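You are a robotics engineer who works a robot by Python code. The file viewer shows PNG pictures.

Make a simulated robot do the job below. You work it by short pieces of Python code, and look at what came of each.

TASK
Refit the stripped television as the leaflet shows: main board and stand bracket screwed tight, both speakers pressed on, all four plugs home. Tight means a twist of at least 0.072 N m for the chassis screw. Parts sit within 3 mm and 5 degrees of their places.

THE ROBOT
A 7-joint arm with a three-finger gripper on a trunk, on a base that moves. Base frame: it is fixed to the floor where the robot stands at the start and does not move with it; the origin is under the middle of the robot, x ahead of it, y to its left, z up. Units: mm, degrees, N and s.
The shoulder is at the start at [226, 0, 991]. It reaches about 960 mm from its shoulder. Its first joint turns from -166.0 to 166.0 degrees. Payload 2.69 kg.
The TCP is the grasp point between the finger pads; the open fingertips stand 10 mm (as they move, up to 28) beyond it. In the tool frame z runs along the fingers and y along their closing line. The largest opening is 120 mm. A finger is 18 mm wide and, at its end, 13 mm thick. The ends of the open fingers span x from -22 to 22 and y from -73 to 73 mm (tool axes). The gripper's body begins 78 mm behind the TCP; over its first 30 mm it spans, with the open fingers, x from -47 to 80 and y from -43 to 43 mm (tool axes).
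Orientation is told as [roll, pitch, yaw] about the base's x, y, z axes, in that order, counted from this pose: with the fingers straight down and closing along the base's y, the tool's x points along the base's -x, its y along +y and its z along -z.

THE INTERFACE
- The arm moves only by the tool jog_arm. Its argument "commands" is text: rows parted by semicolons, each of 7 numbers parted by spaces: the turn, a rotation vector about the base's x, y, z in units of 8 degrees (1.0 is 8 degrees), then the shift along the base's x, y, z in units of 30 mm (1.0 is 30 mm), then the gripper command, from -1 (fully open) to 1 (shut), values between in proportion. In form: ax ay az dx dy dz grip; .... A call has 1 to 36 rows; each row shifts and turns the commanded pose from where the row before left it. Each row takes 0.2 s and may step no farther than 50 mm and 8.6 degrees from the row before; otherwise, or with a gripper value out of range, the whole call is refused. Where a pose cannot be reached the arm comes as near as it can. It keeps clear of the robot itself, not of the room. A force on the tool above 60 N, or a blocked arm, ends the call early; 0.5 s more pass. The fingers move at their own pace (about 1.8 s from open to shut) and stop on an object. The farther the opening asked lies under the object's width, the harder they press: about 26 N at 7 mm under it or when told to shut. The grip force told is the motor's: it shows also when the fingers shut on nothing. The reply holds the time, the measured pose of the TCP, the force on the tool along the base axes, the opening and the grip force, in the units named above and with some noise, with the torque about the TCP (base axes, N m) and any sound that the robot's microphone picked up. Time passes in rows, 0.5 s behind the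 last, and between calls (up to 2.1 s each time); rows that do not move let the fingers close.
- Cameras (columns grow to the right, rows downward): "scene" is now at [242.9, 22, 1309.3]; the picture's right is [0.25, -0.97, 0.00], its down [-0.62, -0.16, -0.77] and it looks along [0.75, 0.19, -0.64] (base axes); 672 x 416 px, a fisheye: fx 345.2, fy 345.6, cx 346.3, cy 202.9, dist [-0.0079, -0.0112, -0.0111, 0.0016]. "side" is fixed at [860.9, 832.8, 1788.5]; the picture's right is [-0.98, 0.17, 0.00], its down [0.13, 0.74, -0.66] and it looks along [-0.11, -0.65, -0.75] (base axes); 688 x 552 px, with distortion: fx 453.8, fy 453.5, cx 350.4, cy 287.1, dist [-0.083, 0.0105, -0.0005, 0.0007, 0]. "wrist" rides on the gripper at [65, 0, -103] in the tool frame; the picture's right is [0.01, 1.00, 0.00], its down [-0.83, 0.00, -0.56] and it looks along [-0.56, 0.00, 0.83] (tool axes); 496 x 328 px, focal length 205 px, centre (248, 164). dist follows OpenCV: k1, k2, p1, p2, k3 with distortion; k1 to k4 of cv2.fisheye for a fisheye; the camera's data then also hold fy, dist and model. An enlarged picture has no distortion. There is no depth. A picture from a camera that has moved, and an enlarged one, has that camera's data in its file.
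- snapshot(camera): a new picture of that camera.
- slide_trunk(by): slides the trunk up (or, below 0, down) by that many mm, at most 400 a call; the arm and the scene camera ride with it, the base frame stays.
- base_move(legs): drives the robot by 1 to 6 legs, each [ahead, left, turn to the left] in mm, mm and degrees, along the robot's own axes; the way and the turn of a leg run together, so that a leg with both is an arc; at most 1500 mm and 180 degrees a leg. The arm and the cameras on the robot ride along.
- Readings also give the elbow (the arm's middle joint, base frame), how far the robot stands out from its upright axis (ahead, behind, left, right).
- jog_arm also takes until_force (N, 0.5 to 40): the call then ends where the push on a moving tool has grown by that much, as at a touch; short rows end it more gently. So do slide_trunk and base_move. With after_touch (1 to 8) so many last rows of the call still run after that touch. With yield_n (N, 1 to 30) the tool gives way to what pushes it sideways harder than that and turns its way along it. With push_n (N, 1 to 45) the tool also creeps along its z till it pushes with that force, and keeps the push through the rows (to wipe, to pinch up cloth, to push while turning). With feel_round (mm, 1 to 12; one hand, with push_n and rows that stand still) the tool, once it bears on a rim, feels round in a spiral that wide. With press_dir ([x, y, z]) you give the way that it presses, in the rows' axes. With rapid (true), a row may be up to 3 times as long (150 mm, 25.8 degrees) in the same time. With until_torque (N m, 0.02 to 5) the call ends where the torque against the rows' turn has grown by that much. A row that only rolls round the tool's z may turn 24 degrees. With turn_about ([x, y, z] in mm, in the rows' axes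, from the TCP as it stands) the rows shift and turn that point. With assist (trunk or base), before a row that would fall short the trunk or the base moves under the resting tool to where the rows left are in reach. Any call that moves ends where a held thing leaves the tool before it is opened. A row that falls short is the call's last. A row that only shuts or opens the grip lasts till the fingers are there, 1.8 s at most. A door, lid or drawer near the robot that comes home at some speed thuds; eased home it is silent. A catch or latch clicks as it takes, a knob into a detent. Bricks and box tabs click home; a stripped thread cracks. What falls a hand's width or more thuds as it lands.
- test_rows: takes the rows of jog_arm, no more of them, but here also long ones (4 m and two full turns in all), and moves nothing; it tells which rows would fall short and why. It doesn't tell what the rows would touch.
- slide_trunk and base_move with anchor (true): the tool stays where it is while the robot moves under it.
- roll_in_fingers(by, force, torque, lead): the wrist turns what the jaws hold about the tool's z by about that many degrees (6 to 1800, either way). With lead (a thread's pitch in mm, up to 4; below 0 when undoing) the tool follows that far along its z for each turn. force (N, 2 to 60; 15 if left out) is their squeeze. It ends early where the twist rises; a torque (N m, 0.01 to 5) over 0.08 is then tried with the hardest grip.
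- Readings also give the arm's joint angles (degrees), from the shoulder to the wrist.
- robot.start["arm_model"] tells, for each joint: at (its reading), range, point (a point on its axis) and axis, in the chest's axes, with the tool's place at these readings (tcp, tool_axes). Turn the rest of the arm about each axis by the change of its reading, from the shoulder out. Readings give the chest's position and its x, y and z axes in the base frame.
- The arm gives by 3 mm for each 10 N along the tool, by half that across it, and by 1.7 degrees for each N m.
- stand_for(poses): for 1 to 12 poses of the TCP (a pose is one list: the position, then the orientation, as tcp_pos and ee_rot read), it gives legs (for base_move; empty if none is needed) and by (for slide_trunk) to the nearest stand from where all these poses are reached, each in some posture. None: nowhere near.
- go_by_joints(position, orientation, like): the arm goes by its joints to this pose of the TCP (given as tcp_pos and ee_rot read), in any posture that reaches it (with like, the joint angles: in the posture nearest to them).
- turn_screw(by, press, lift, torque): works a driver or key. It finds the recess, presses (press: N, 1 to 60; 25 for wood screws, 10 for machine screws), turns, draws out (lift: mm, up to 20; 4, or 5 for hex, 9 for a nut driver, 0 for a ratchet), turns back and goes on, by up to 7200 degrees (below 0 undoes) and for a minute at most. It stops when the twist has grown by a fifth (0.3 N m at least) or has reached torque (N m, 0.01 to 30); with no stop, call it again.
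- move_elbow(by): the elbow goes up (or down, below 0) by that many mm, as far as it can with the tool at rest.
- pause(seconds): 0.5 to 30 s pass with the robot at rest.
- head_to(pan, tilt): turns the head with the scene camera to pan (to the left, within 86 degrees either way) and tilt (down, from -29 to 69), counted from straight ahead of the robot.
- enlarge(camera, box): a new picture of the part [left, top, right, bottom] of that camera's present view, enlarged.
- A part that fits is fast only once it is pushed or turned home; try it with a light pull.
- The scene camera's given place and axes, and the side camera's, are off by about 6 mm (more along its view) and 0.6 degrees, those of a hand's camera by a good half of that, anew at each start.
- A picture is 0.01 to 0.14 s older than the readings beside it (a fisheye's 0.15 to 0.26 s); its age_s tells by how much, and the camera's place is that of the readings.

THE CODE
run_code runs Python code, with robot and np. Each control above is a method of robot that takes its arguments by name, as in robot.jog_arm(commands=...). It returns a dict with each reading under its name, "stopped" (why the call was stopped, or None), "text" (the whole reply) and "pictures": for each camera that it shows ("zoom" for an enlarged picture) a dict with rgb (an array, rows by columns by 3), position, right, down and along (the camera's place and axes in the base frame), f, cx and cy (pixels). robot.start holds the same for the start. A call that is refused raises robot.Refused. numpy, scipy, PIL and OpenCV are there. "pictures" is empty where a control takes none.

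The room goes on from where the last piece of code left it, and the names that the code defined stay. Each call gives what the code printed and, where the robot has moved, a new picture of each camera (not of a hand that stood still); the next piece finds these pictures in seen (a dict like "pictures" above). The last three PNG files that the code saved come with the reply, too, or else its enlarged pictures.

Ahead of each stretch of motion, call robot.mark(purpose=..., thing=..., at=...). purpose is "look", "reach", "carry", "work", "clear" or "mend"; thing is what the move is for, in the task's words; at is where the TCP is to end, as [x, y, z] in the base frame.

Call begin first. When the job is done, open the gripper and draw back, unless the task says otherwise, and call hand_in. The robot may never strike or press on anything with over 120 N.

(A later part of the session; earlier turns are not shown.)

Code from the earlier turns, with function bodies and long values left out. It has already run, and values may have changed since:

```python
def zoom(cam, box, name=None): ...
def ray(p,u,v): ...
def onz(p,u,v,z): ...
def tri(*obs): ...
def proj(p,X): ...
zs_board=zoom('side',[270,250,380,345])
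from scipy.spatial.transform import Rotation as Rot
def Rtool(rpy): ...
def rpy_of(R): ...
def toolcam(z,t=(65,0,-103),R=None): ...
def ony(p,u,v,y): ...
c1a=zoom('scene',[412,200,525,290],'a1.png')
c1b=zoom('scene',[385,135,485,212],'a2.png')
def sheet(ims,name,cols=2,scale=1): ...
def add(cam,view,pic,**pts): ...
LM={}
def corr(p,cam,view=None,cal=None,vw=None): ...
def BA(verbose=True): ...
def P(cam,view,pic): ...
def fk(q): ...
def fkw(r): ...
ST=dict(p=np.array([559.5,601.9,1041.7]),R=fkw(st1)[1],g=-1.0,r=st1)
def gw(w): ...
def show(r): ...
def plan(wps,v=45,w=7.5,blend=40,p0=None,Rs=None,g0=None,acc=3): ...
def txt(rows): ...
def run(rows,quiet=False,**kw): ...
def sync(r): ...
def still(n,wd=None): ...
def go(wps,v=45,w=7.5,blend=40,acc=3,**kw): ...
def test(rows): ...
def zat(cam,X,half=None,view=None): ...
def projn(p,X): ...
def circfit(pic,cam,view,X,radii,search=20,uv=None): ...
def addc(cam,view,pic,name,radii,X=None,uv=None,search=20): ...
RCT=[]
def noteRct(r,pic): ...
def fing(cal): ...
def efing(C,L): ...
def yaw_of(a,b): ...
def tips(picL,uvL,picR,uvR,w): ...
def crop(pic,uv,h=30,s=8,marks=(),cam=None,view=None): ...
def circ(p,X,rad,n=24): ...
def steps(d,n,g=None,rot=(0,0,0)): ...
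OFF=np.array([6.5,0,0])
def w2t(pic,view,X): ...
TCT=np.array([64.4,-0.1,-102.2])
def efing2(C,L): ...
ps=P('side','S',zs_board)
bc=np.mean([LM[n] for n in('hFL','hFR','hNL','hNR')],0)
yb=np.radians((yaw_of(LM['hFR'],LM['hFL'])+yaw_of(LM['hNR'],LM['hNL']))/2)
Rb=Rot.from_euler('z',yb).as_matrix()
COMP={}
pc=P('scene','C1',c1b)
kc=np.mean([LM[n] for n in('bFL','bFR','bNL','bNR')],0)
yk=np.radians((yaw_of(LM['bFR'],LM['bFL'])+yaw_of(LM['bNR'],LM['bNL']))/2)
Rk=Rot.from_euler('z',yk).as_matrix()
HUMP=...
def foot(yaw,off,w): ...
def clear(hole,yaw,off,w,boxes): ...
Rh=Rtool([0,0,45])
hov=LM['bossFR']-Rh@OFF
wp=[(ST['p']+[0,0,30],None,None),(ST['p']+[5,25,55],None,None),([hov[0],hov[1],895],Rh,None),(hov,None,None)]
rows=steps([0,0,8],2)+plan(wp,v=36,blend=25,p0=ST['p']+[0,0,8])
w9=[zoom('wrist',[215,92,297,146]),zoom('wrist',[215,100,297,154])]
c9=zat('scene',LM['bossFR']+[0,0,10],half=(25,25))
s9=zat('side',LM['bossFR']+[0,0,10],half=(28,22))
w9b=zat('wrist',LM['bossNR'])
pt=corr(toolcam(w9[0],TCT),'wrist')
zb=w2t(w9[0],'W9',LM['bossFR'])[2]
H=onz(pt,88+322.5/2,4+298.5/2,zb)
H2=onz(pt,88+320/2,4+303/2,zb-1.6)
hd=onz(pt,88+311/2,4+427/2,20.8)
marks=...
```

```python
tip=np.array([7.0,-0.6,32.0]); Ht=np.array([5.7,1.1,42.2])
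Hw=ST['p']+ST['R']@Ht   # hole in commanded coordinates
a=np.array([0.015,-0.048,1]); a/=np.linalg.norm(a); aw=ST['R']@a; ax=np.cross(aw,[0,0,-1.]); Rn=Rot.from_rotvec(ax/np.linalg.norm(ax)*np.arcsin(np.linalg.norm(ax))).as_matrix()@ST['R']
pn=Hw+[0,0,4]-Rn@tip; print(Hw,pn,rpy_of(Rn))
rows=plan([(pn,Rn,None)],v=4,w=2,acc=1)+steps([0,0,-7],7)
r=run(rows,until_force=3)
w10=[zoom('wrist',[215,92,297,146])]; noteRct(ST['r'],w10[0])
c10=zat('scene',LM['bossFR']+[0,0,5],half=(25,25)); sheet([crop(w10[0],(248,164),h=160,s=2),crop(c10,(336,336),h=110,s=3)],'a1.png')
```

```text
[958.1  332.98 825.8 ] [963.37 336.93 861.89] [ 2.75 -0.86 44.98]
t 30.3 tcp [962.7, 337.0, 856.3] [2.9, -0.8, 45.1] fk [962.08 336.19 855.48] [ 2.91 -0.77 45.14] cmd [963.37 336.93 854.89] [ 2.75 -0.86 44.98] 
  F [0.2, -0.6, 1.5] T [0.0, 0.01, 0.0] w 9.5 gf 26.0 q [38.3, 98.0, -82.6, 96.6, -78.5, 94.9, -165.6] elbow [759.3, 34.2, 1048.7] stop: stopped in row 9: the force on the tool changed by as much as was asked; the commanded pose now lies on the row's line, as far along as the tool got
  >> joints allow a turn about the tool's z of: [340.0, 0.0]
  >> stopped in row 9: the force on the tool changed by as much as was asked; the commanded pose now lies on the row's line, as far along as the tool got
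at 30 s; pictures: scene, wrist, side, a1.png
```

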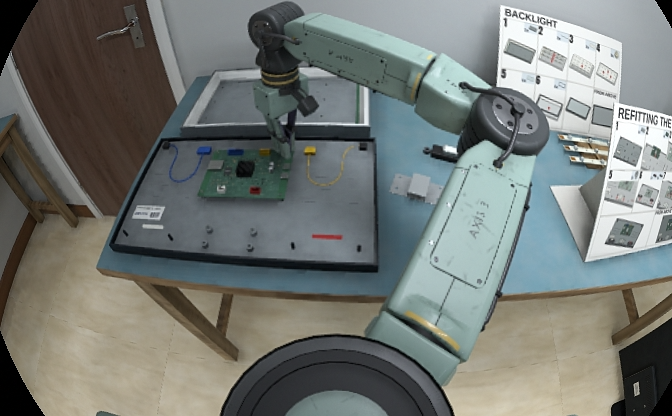

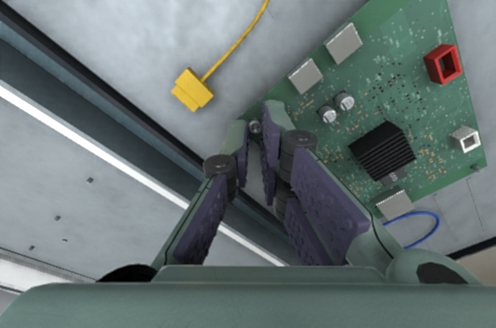

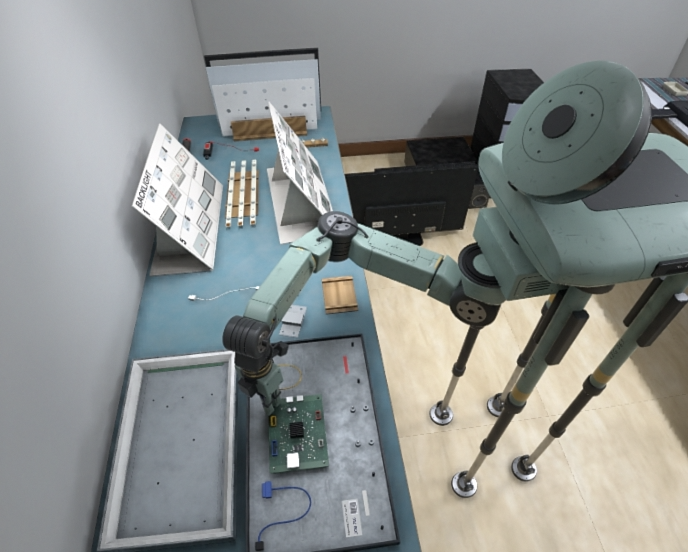

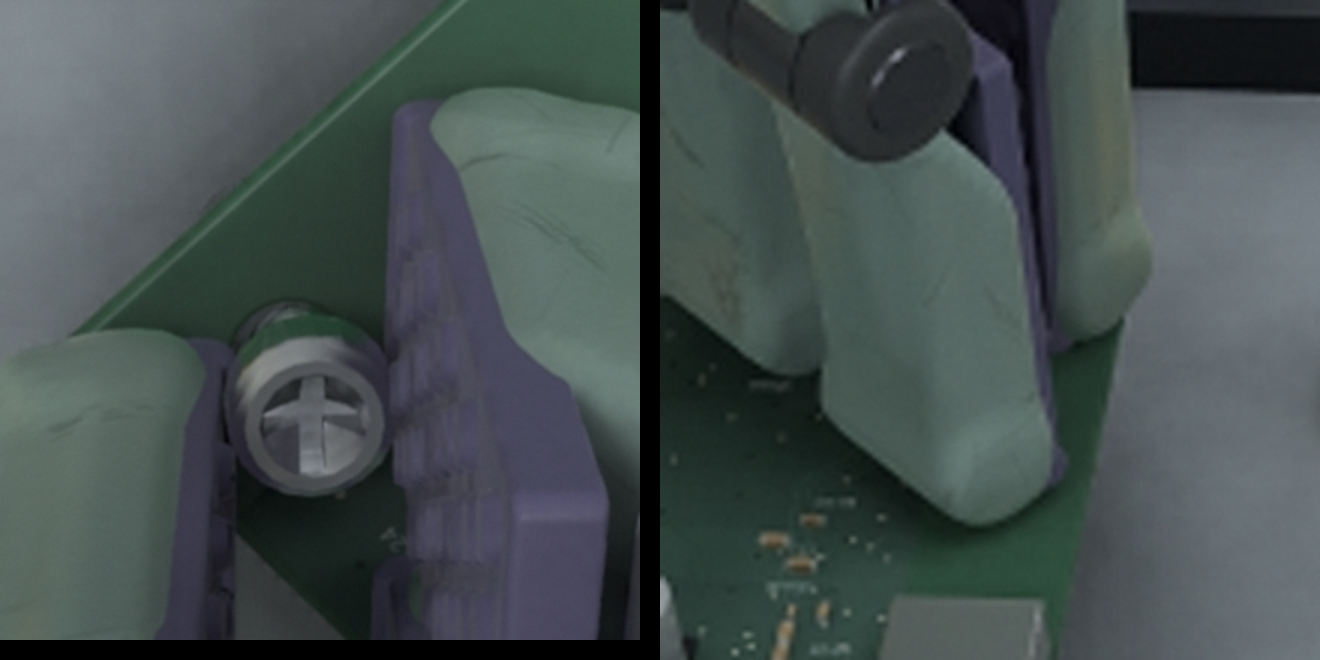

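```python
def twist(deg,arm,dz=0,step=8.5,g=None,ease=True):
    """rows that turn about the upright through TCP+arm (arm: world vector at the start)"""
    n=int(np.ceil(abs(deg)/step)); a=np.full(n,deg/n)
    rows=[]; arm=np.array(arm,float)
    for da in a:
        arm2=Rot.from_euler('z',da,degrees=True).apply(arm)
        rows.append(np.r_[0,0,da/8,(arm-arm2+[0,0,dz*da/deg])/30,ST['g'] if g is None else gw(g)]); arm=arm2
    return rows,arm
robot.mark(purpose="work", thing="chassis screw", at=[958,332,855])
rows,arm=twist(-238,ST['R']@np.array([6.85,-0.25,25]))
r=run(rows+still(2),push_n=3,until_torque=0.08)
w11=[zoom('wrist',[215,92,297,146])]; noteRct(ST['r'],w11[0])
c11=zat('scene',LM['bossFR']+[0,0,5],half=(25,25)); sheet([crop(w11[0],(248,164),h=160,s=2),crop(c11,(336,336),h=110,s=3)],'a1.png')
```

```text
t 38.5 tcp [950.8, 335.0, 857.6] [3.0, -0.7, 167.1] fk [949.76 334.61 855.88] [  3.01  -0.68 167.13] cmd [950.97 335.15 855.89] [  2.9  -0.8 167.1] 
  F [0.4, -1.0, 2.9] T [-0.03, -0.01, -0.02] w 9.5 gf 25.9 q [36.3, 118.3, -100.2, 98.5, -63.2, 80.1, 69.4] elbow [734.5, 67.5, 1157.7] stop: None
  >> mean force: [0.38, -2.51, 3.14]
  >> joints allow a turn about the tool's z of: [100.0, -240.0]
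at 39 s; pictures: scene, wrist, side, a1.png
```

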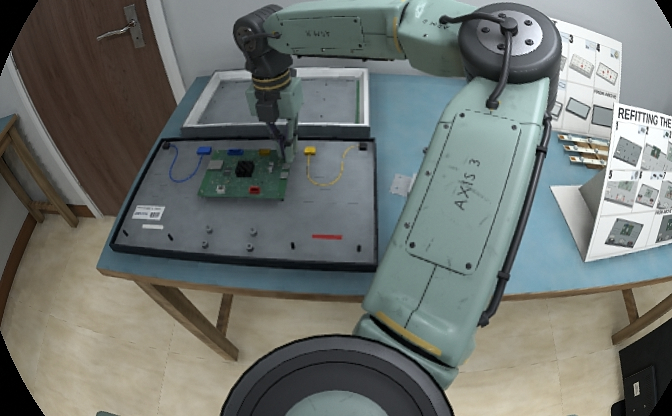

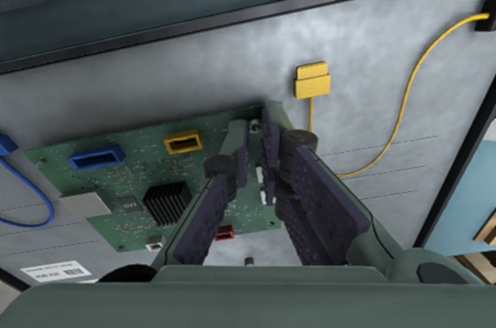

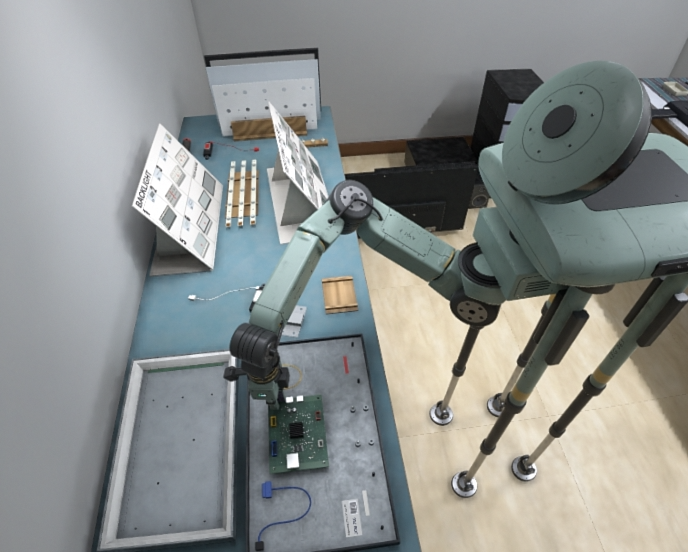

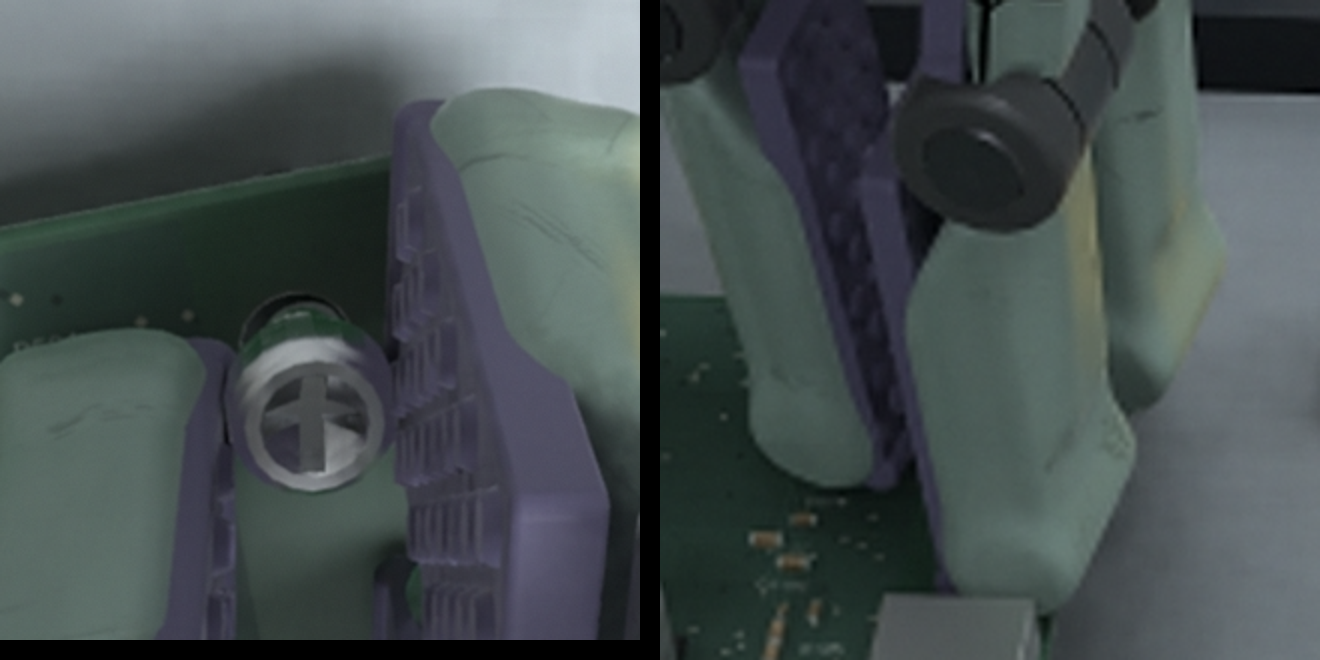

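```python
w11b=[zat('wrist',LM['pinFL']),zat('wrist',LM['pinbR']),zoom('wrist',[272,52,354,106]),zoom('wrist',[143,116,225,170])]
sheet(w11b,'a2.png')
print(w10[0]['position'],w11[0]['position'],RCT[-2][1],RCT[-1][1])
r=run(steps([0,0,1.7],2)+still(3))
w12=[zoom('wrist',[215,92,297,146])]; noteRct(ST['r'],w12[0]); print(w12[0]['position'])
sheet([crop(w11[0],(245,190),h=80,s=4),crop(w12[0],(245,190),h=80,s=4)],'a1.png')
```

```text
[920.3 284.7 958.3] [1015.8  326.7  960. ] [  65.54   -1.67 -103.14] [  63.96   -1.01 -103.38]
t 39.6 tcp [951.0, 335.0, 857.9] [3.0, -0.7, 167.2] fk [950.44 334.36 856.26] [  2.97  -0.69 167.09] cmd [950.8 335.  859.3] [  3.   -0.7 167.1] 
  F [1.0, -1.0, 1.7] T [-0.02, -0.02, 0.01] w 9.5 gf 25.9 q [36.8, 115.4, -97.5, 98.4, -65.9, 82.7, 70.6] elbow [738.3, 61.5, 1144.0] stop: None
  >> mean force: [0.67, -1.77, 0.53]
  >> joints allow a turn about the tool's z of: [100.0, -240.0]
[1016.   326.8  960.3]
at 40 s; pictures: scene, wrist, side, a2.png, a1.png
```

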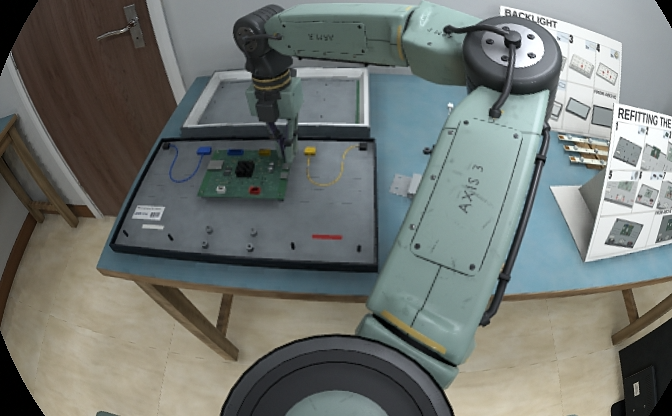

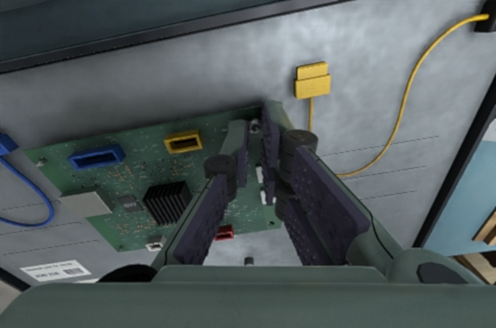

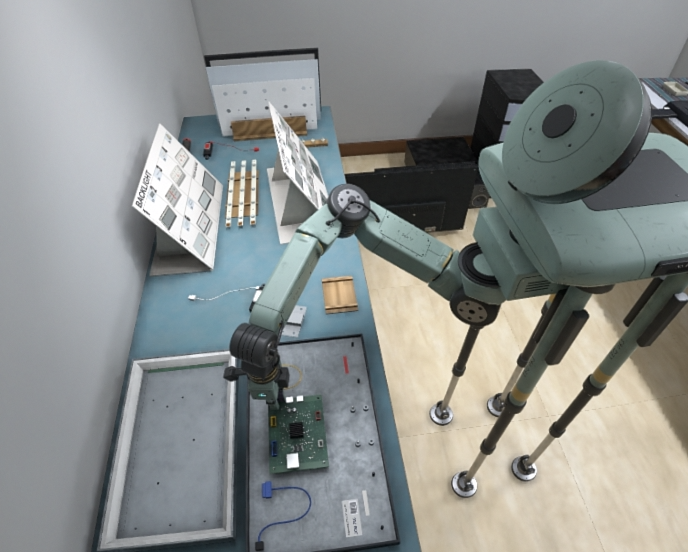

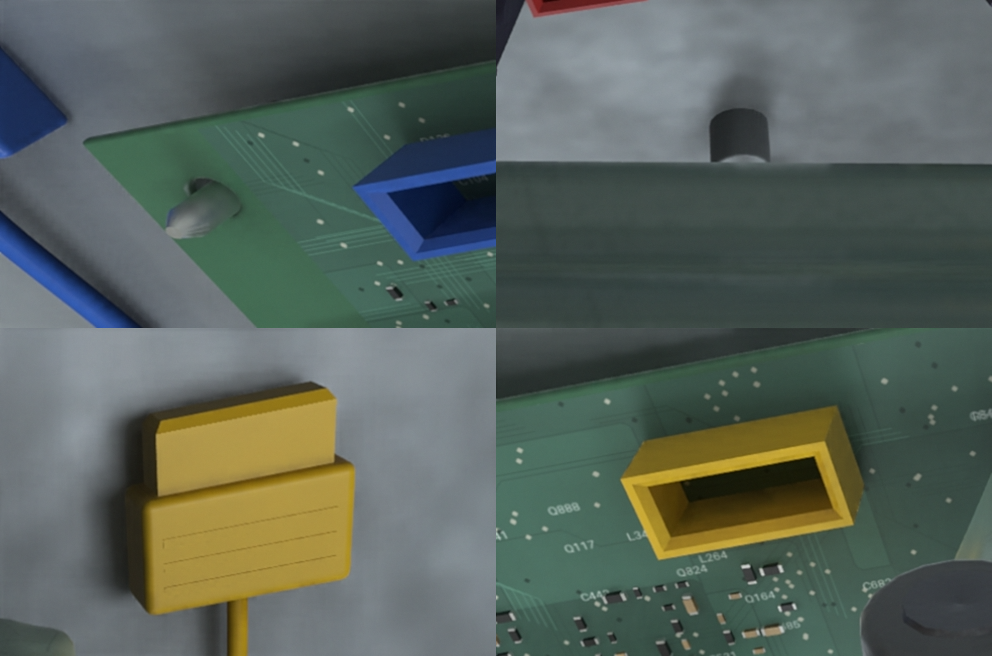

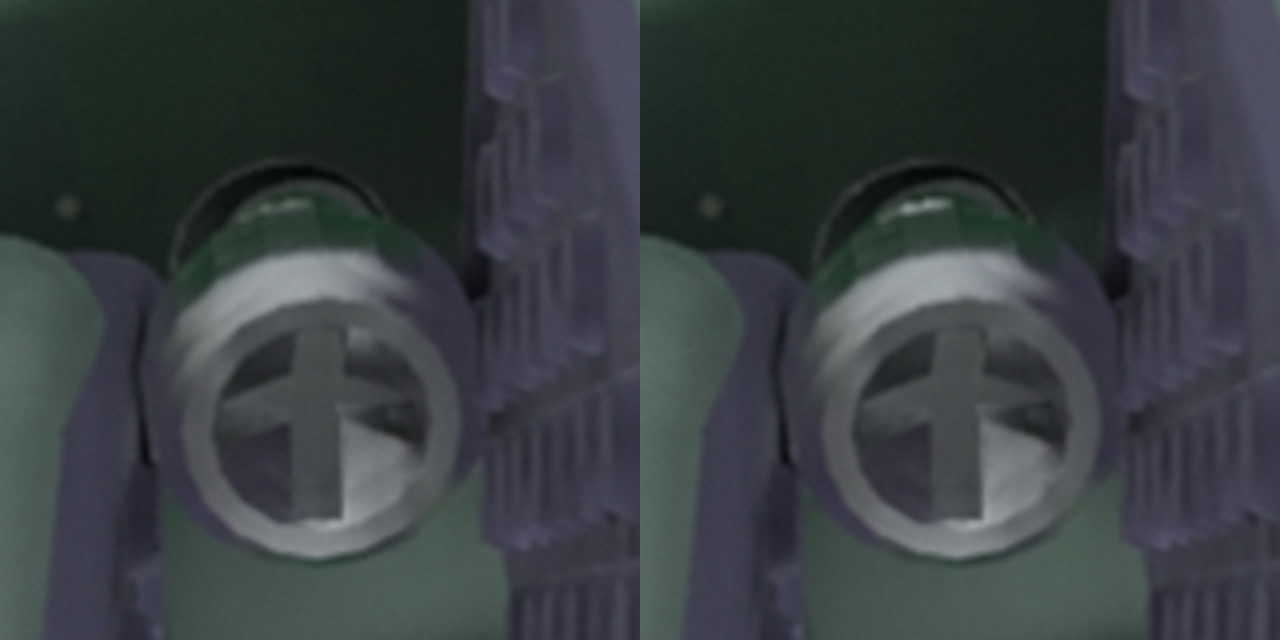

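```python
r=run(steps([0,0,1.4],2)+still(3))
w13=[zoom('wrist',[215,92,297,146])]; noteRct(ST['r'],w13[0]); print(w13[0]['position'])
sheet([crop(w12[0],(245,190),h=80,s=4),crop(w13[0],(245,190),h=80,s=4)],'a1.png')
```

```text
t 40.7 tcp [950.0, 335.3, 858.0] [3.0, -0.8, 167.3] fk [949.89 334.94 857.04] [  2.95  -0.75 167.35] cmd [950.8 335.  860.7] [  3.   -0.7 167.1] 
  F [0.6, -0.8, 0.5] T [-0.01, 0.0, -0.02] w 9.5 gf 26.0 q [37.1, 112.9, -95.0, 98.4, -68.1, 85.2, 71.4] elbow [744.9, 58.6, 1128.3] stop: None
  >> mean force: [0.25, -0.56, -0.41]
  >> joints allow a turn about the tool's z of: [100.0, -240.0]
[1017.9  326.4  958.1]
at 41 s; pictures: scene, wrist, side, a1.png
```

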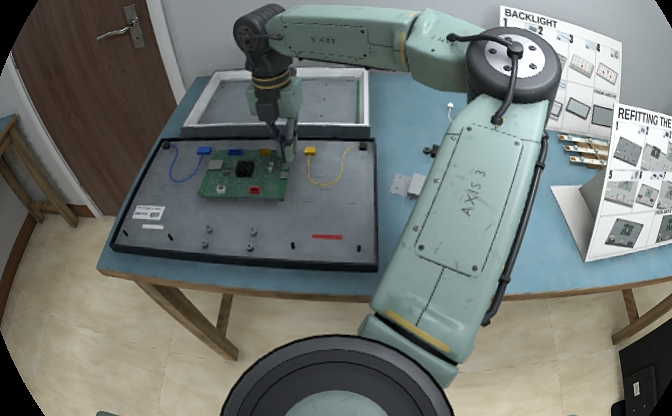

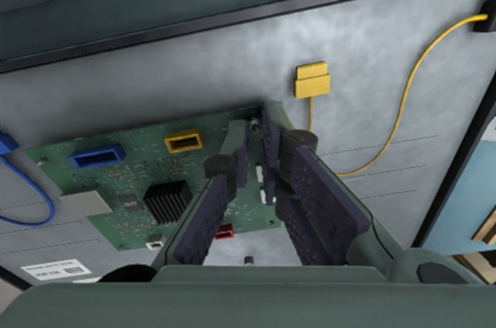

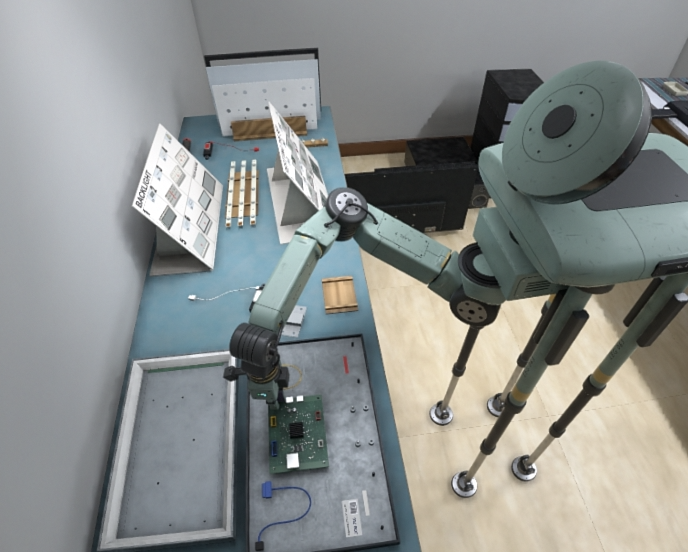

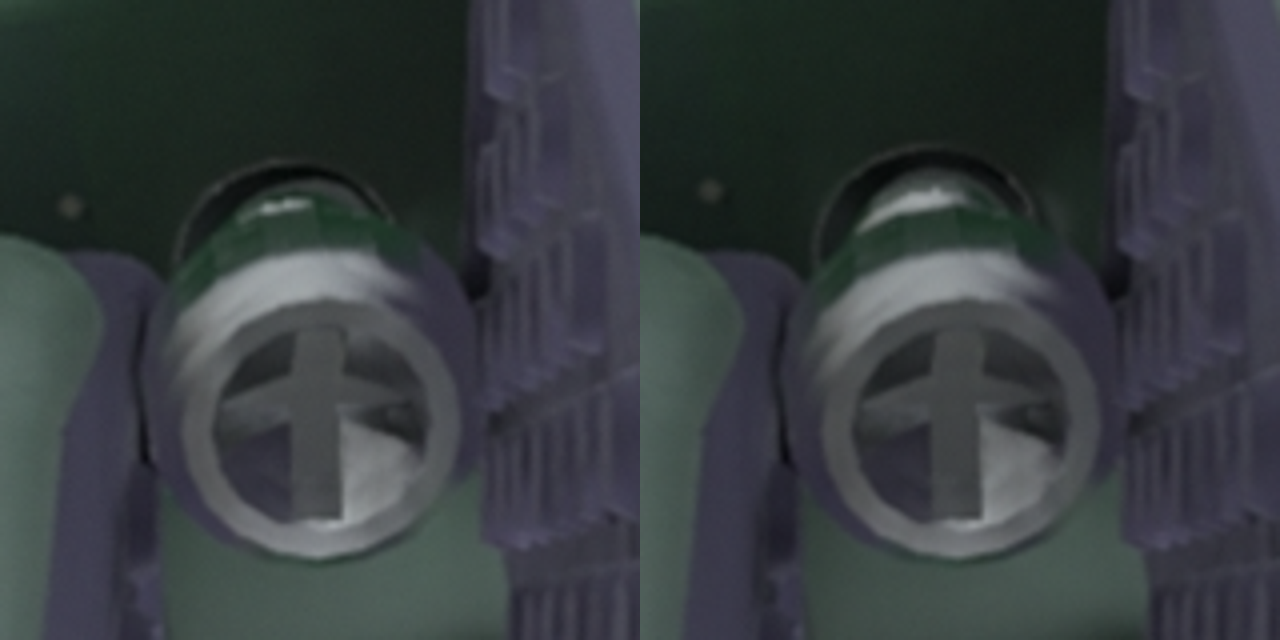

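```python
robot.mark(purpose="mend", thing="chassis screw", at=[952,333,856])
tip=np.array([6.8,-0.1,32.]); tw=ST['p']+ST['R']@tip
Rn=Rtool([0,0,167.1]); pn=tw-Rn@tip
r=run(plan([(pn,Rn,None)],v=4,w=1.6,acc=1)+steps([0,0,-3.5],5),until_force=2.0)
w14=[zoom('wrist',[215,92,297,146])]; noteRct(ST['r'],w14[0]); print(w14[0]['position'])
sheet([crop(w13[0],(245,190),h=80,s=4),crop(w14[0],(245,190),h=80,s=4)],'a1.png')
```

```text
t 42.8 tcp [949.8, 334.3, 856.5] [-0.1, -0.2, 167.2] fk [949.92 333.65 855.63] [ -0.19  -0.03 167.24] cmd [950.04 333.45 857.16] [  0.    0.  167.1] 
  F [1.2, -0.1, 1.4] T [0.0, -0.02, -0.01] w 9.5 gf 25.9 q [39.7, 108.6, -90.7, 100.3, -71.7, 85.9, 72.6] elbow [741.0, 38.8, 1107.8] stop: stopped in row 7: the force on the tool changed by as much as was asked; the commanded pose now lies on the row's line, as far along as the tool got
  >> joints allow a turn about the tool's z of: [100.0, -240.0]
  >> stopped in row 7: the force on the tool changed by as much as was asked; the commanded pose now lies on the row's line, as far along as the tool got
[1013.1  319.8  959.3]
at 43 s; pictures: scene, wrist, side, a1.png
```

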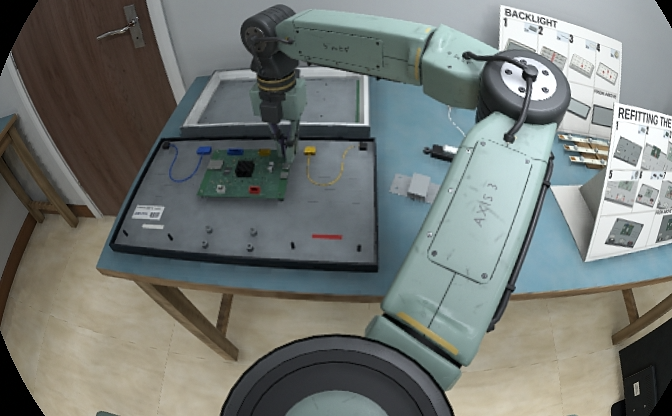

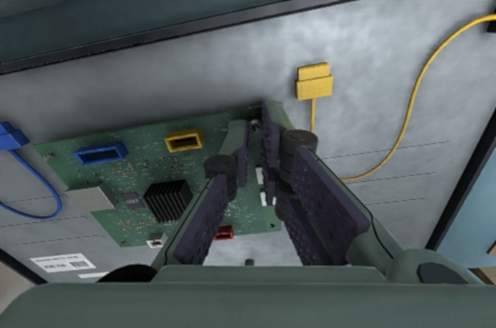

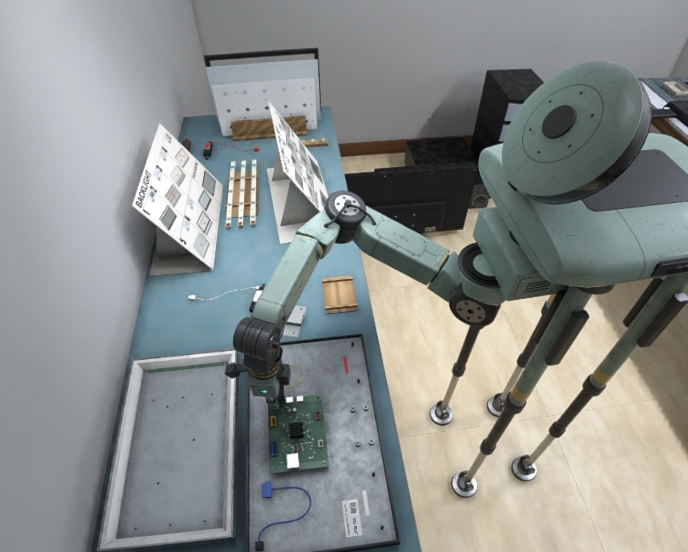

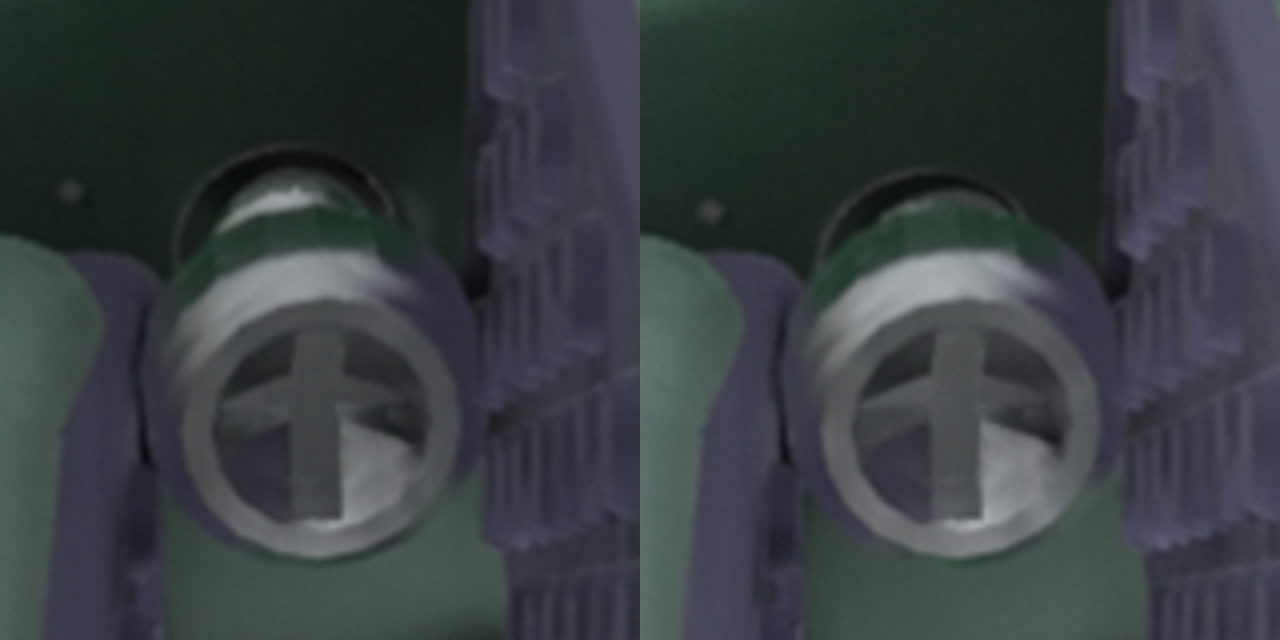

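```python
r=run(still(1,14.5)+steps([0,0,3.8],2,g=14.5))
w15=[zoom('wrist',[215,92,297,146])]; noteRct(ST['r'],w15[0]); print(w15[0]['position'])
c15=zat('scene',LM['bossFR']+[0,0,5],half=(25,25))
sheet([crop(w15[0],(245,170),h=100,s=3),crop(c15,(336,336),h=100,s=3)],'a1.png')
```

```text
t 43.9 tcp [949.9, 333.9, 859.7] [-0.2, -0.2, 167.2] fk [949.44 333.19 859.6 ] [ -0.17  -0.09 167.11] cmd [949.86 333.97 859.87] [ -0.1  -0.2 167.2] 
  F [0.1, 0.7, 0.4] T [0.0, -0.02, 0.02] w 14.0 gf 0.1 q [39.8, 108.9, -90.4, 100.2, -71.3, 86.2, 72.6] elbow [740.2, 36.1, 1107.2] stop: None
  >> joints allow a turn about the tool's z of: [100.0, -240.0]
[1014.2  320.6  964.2]
at 44 s; pictures: scene, wrist, side, a1.png
```

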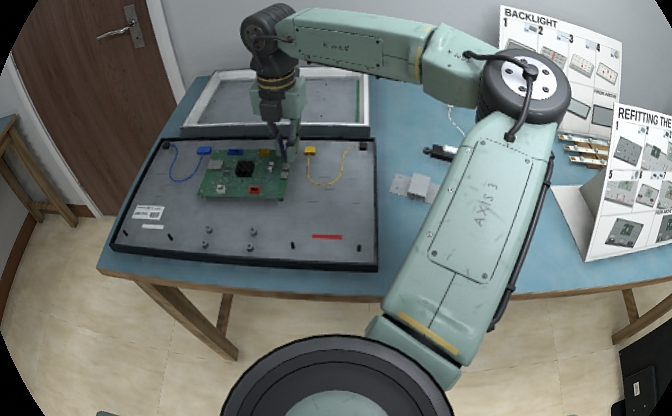

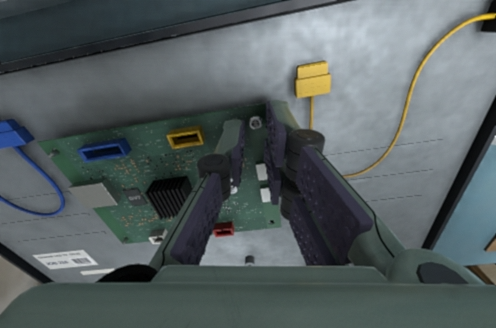

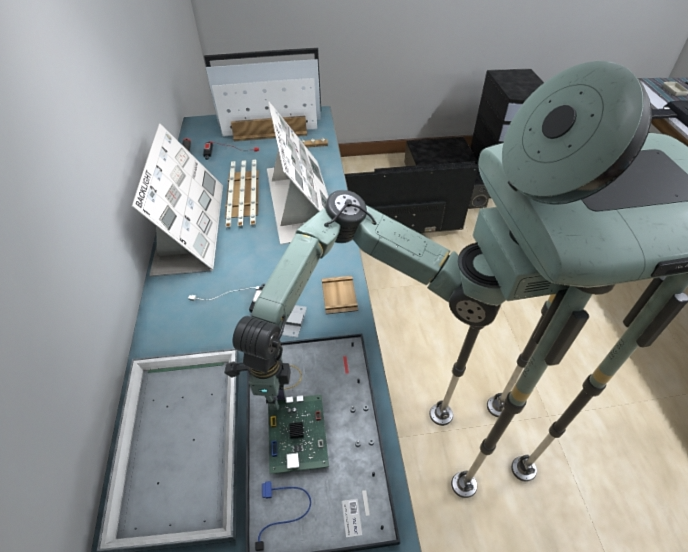

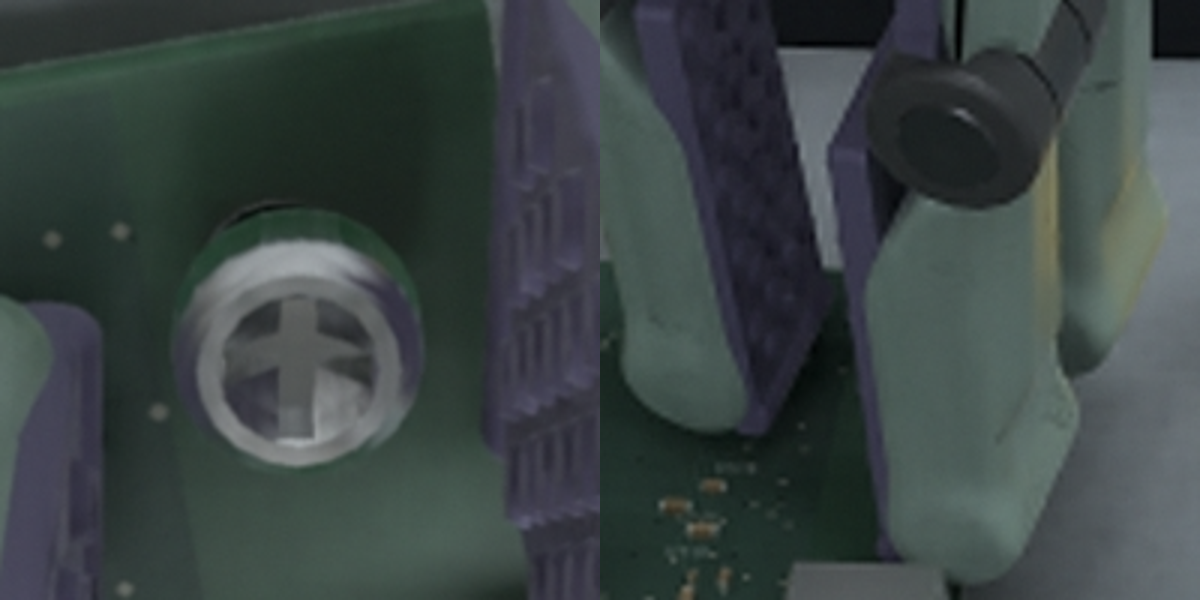

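```python
pt=corr(toolcam(w15[0],TCT),'wrist'); hd=onz(pt,244.7,192.7,26.8); print(hd)
OFFT=np.array([6.5,0,27.])
d=ST['R']@np.array([hd[0]-6.5,hd[1],0])+[0,0,-2.0]
def spin(deg,shift=(0,0,0),step=23.8,g=None):
    n=int(np.ceil(abs(deg)/step-1e-6)); return [np.r_[0,0,deg/n/8,np.array(shift,float)/30/n,ST['g'] if g is None else gw(g)] for _ in range(n)]
robot.mark(purpose="work", thing="chassis screw", at=[962,336,857])
try:
    r=run(spin(238,d),turn_about=[float(x) for x in ST['R']@OFFT])
except robot.Refused as e:
    print('refused',e)
    r=run(spin(238,d),turn_about=[float(x) for x in ST['R']@OFFT],rapid=True)
w16=[zoom('wrist',[215,92,297,146])]; noteRct(ST['r'],w16[0]); print(w16[0]['position'])
c16=zat('scene',LM['bossFR']+[0,0,5],half=(25,25))
sheet([crop(w16[0],(245,170),h=100,s=3),crop(c16,(336,336),h=100,s=3)],'a1.png')
```

```text
[ 7.02  0.11 26.8 ]
refused row 1 steps farther than a row can; nothing moved
t 46.3 tcp [961.0, 338.3, 857.9] [0.0, 0.0, 45.4] fk [961.06 337.26 857.5 ] [ 0.02 -0.03 45.43] cmd [950.35 333.75 857.86] [-0.1 -0.2 45.2] 
  F [0.3, 0.7, -0.1] T [-0.03, 0.03, -0.03] w 14.0 gf 0.2 q [37.0, 95.4, -79.8, 97.6, -83.2, 99.3, -163.8] elbow [762.4, 39.6, 1031.9] stop: None
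  >> joints allow a turn about the tool's z of: [340.0, -10.0]
[917.4 291.2 961. ]
at 46 s; pictures: scene, wrist, side, a1.png
```

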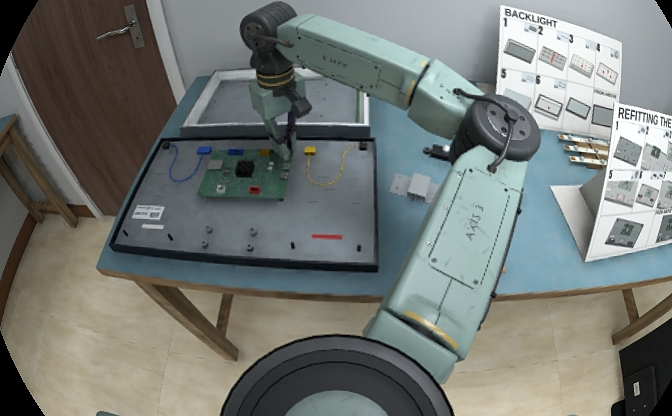

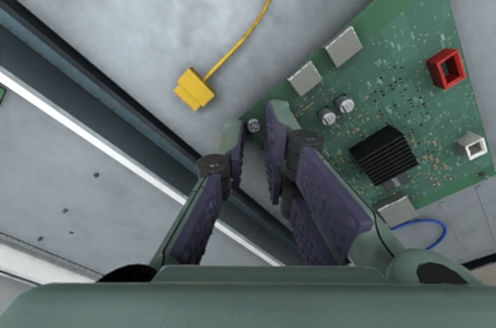

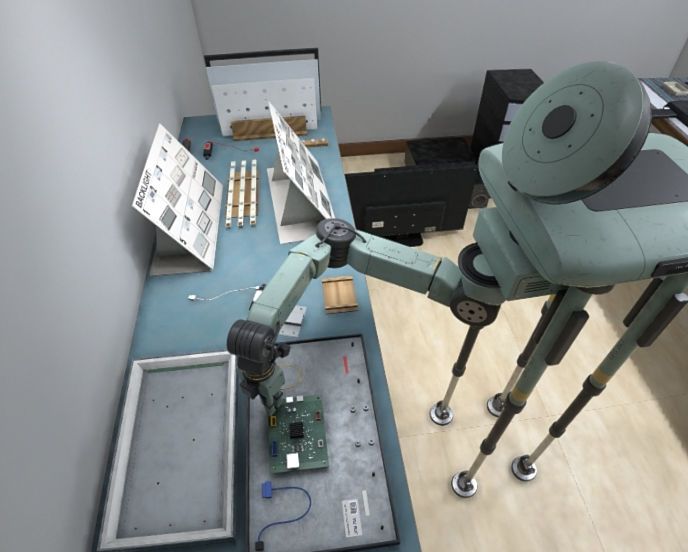

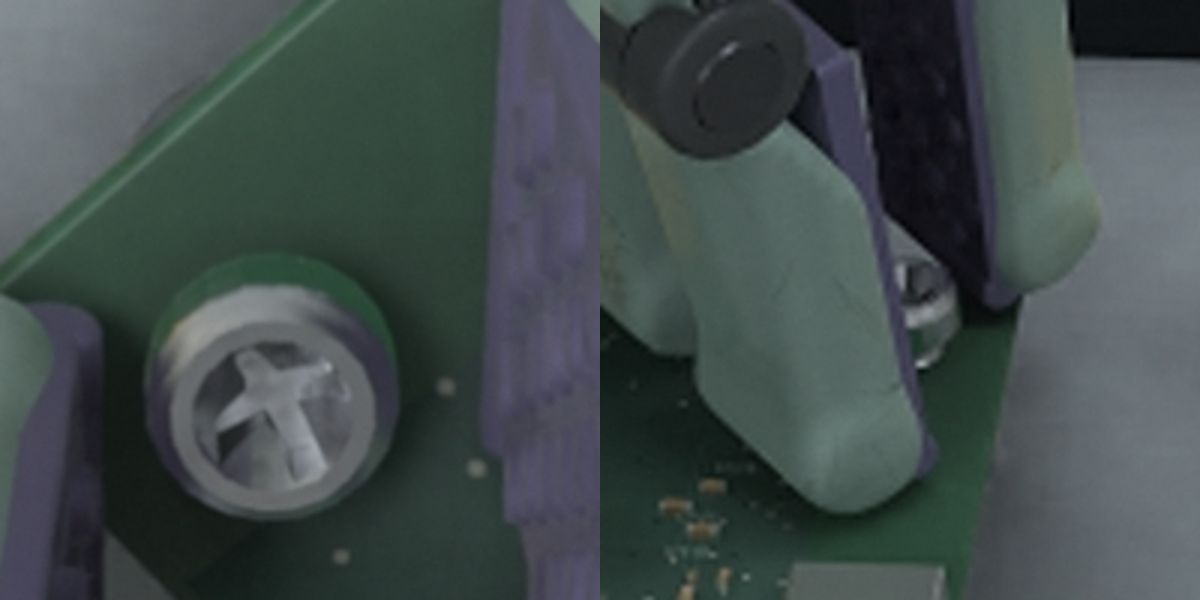

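```python
pt=corr(toolcam(w16[0],TCT),'wrist'); hd=onz(pt,236,208.3,24.8); print(hd)
d=ST['R']@np.array([(hd[0]-6.5)*.7,hd[1]*.75,0])
def look(tag=None,half=100):
    w=zoom('wrist',[215,92,297,146]); noteRct(ST['r'],w); return w
rows,arm=twist(-238,ST['R']@OFFT,dz=-0.55,g=1)
for k in range(3): rows[k][5]-=0.4/30
r=run(steps(d,1)+still(1,1)+rows+still(2,1),until_torque=0.06)
w17=look(); c17=zat('scene',LM['bossFR']+[0,0,5],half=(25,25))
sheet([crop(w17,(245,170),h=100,s=3),crop(c17,(336,336),h=100,s=3)],'a1.png')
```

```text
[ 6.07 -0.86 24.8 ]
t 53.6 tcp [950.8, 332.9, 857.1] [-0.1, 0.1, 167.1] fk [950.4  332.88 857.16] [ -0.14   0.08 167.07] cmd [950.79 334.33 855.95] [  0.    0.  167.4] 
  F [0.8, -0.8, 3.9] T [0.0, -0.01, -0.01] w 8.8 gf 25.9 q [39.8, 108.7, -90.6, 100.3, -71.7, 86.0, 72.7] elbow [740.8, 38.5, 1107.5] stop: None
  >> mean force: [0.66, -0.71, 2.91]
  >> joints allow a turn about the tool's z of: [100.0, -240.0]
at 54 s; pictures: scene, wrist, side, a1.png
```

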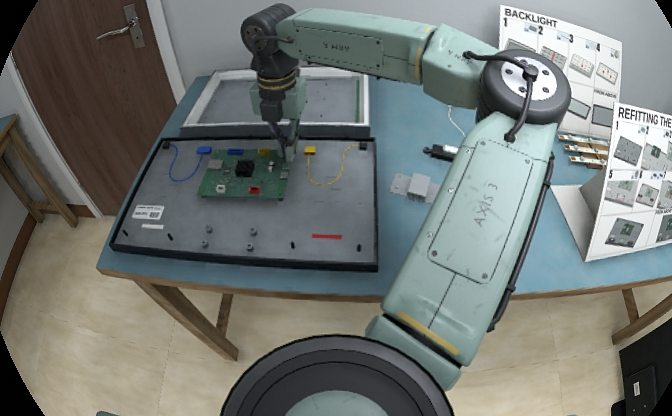

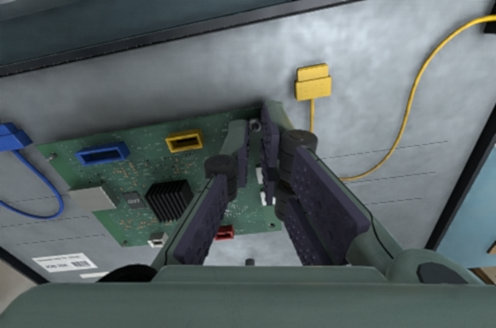

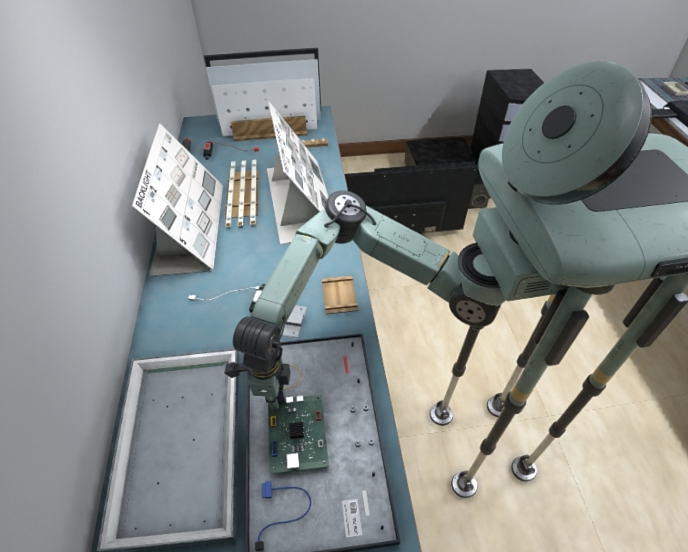

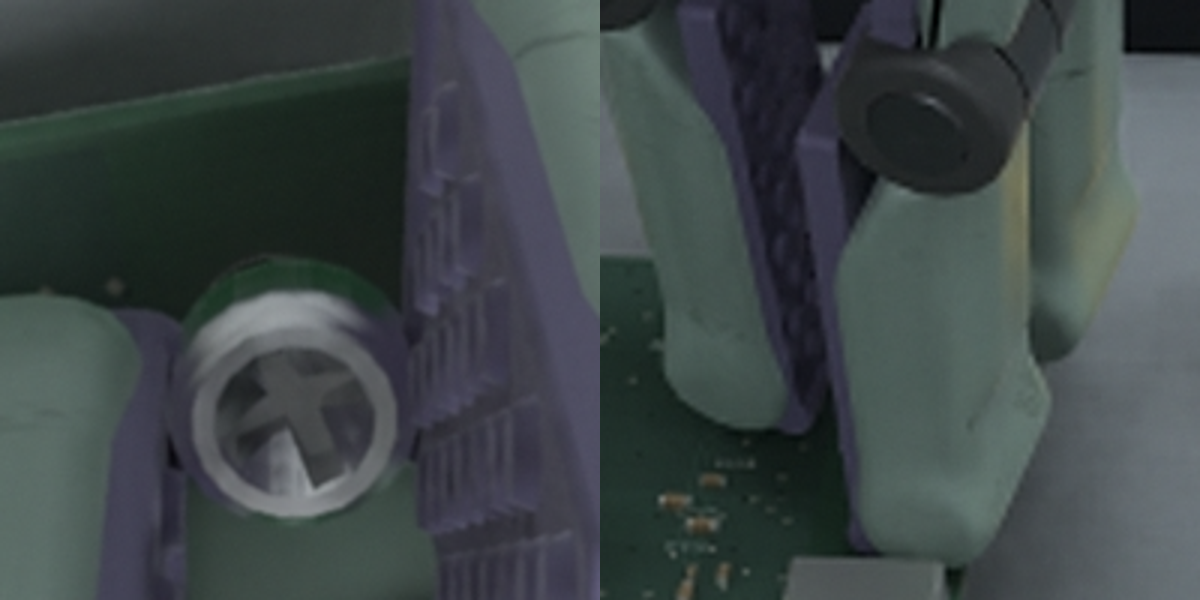

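```python
def back(deg,dz,pre=0,wd=14.5,shift=(0,0,0),off=None,quiet=True):
    off=OFFT if off is None else off
    rows=(steps([0,0,pre],1) if pre else [])+still(1,wd)
    tw,_=twist(deg,ST['R']@off,dz=dz,step=24,g=wd)
    for x in tw: x[3:6]+=np.array(shift,float)/30/len(tw)
    return run(rows+tw,rapid=True,quiet=quiet)
def stroke(deg,dz,pre=0,tq=0.06,step=8.5,off=None,wd=1,quiet=False):
    off=OFFT if off is None else off
    rows,_=twist(-deg,ST['R']@off,dz=-dz,g=wd,step=step)
    for k in range(3): rows[k][5]-=pre/3/30
    return run(still(1,wd)+rows,until_torque=tq,quiet=quiet)
r=back(238,0.55,pre=1.2); wa=look()
r=stroke(238,0.55,pre=1.2); w18=look()
sheet([crop(w,(245,170),h=100,s=3) for w in (w17,wa,w18)],'a1.png',cols=3)
```

```text
t 63.3 tcp [951.9, 334.4, 857.8] [0.3, -0.1, 167.4] fk [950.35 333.61 857.91] [  0.16  -0.12 167.27] cmd [950.79 334.33 855.95] [  0.    0.  167.4] 
  F [0.5, 0.0, -0.3] T [-0.07, -0.05, 0.0] w 8.8 gf 26.5 q [39.5, 108.1, -90.1, 100.0, -72.1, 87.0, 72.7] elbow [742.4, 38.5, 1102.6] stop: None
  >> joints allow a turn about the tool's z of: [100.0, -240.0]
at 63 s; pictures: scene, wrist, side, a1.png
```

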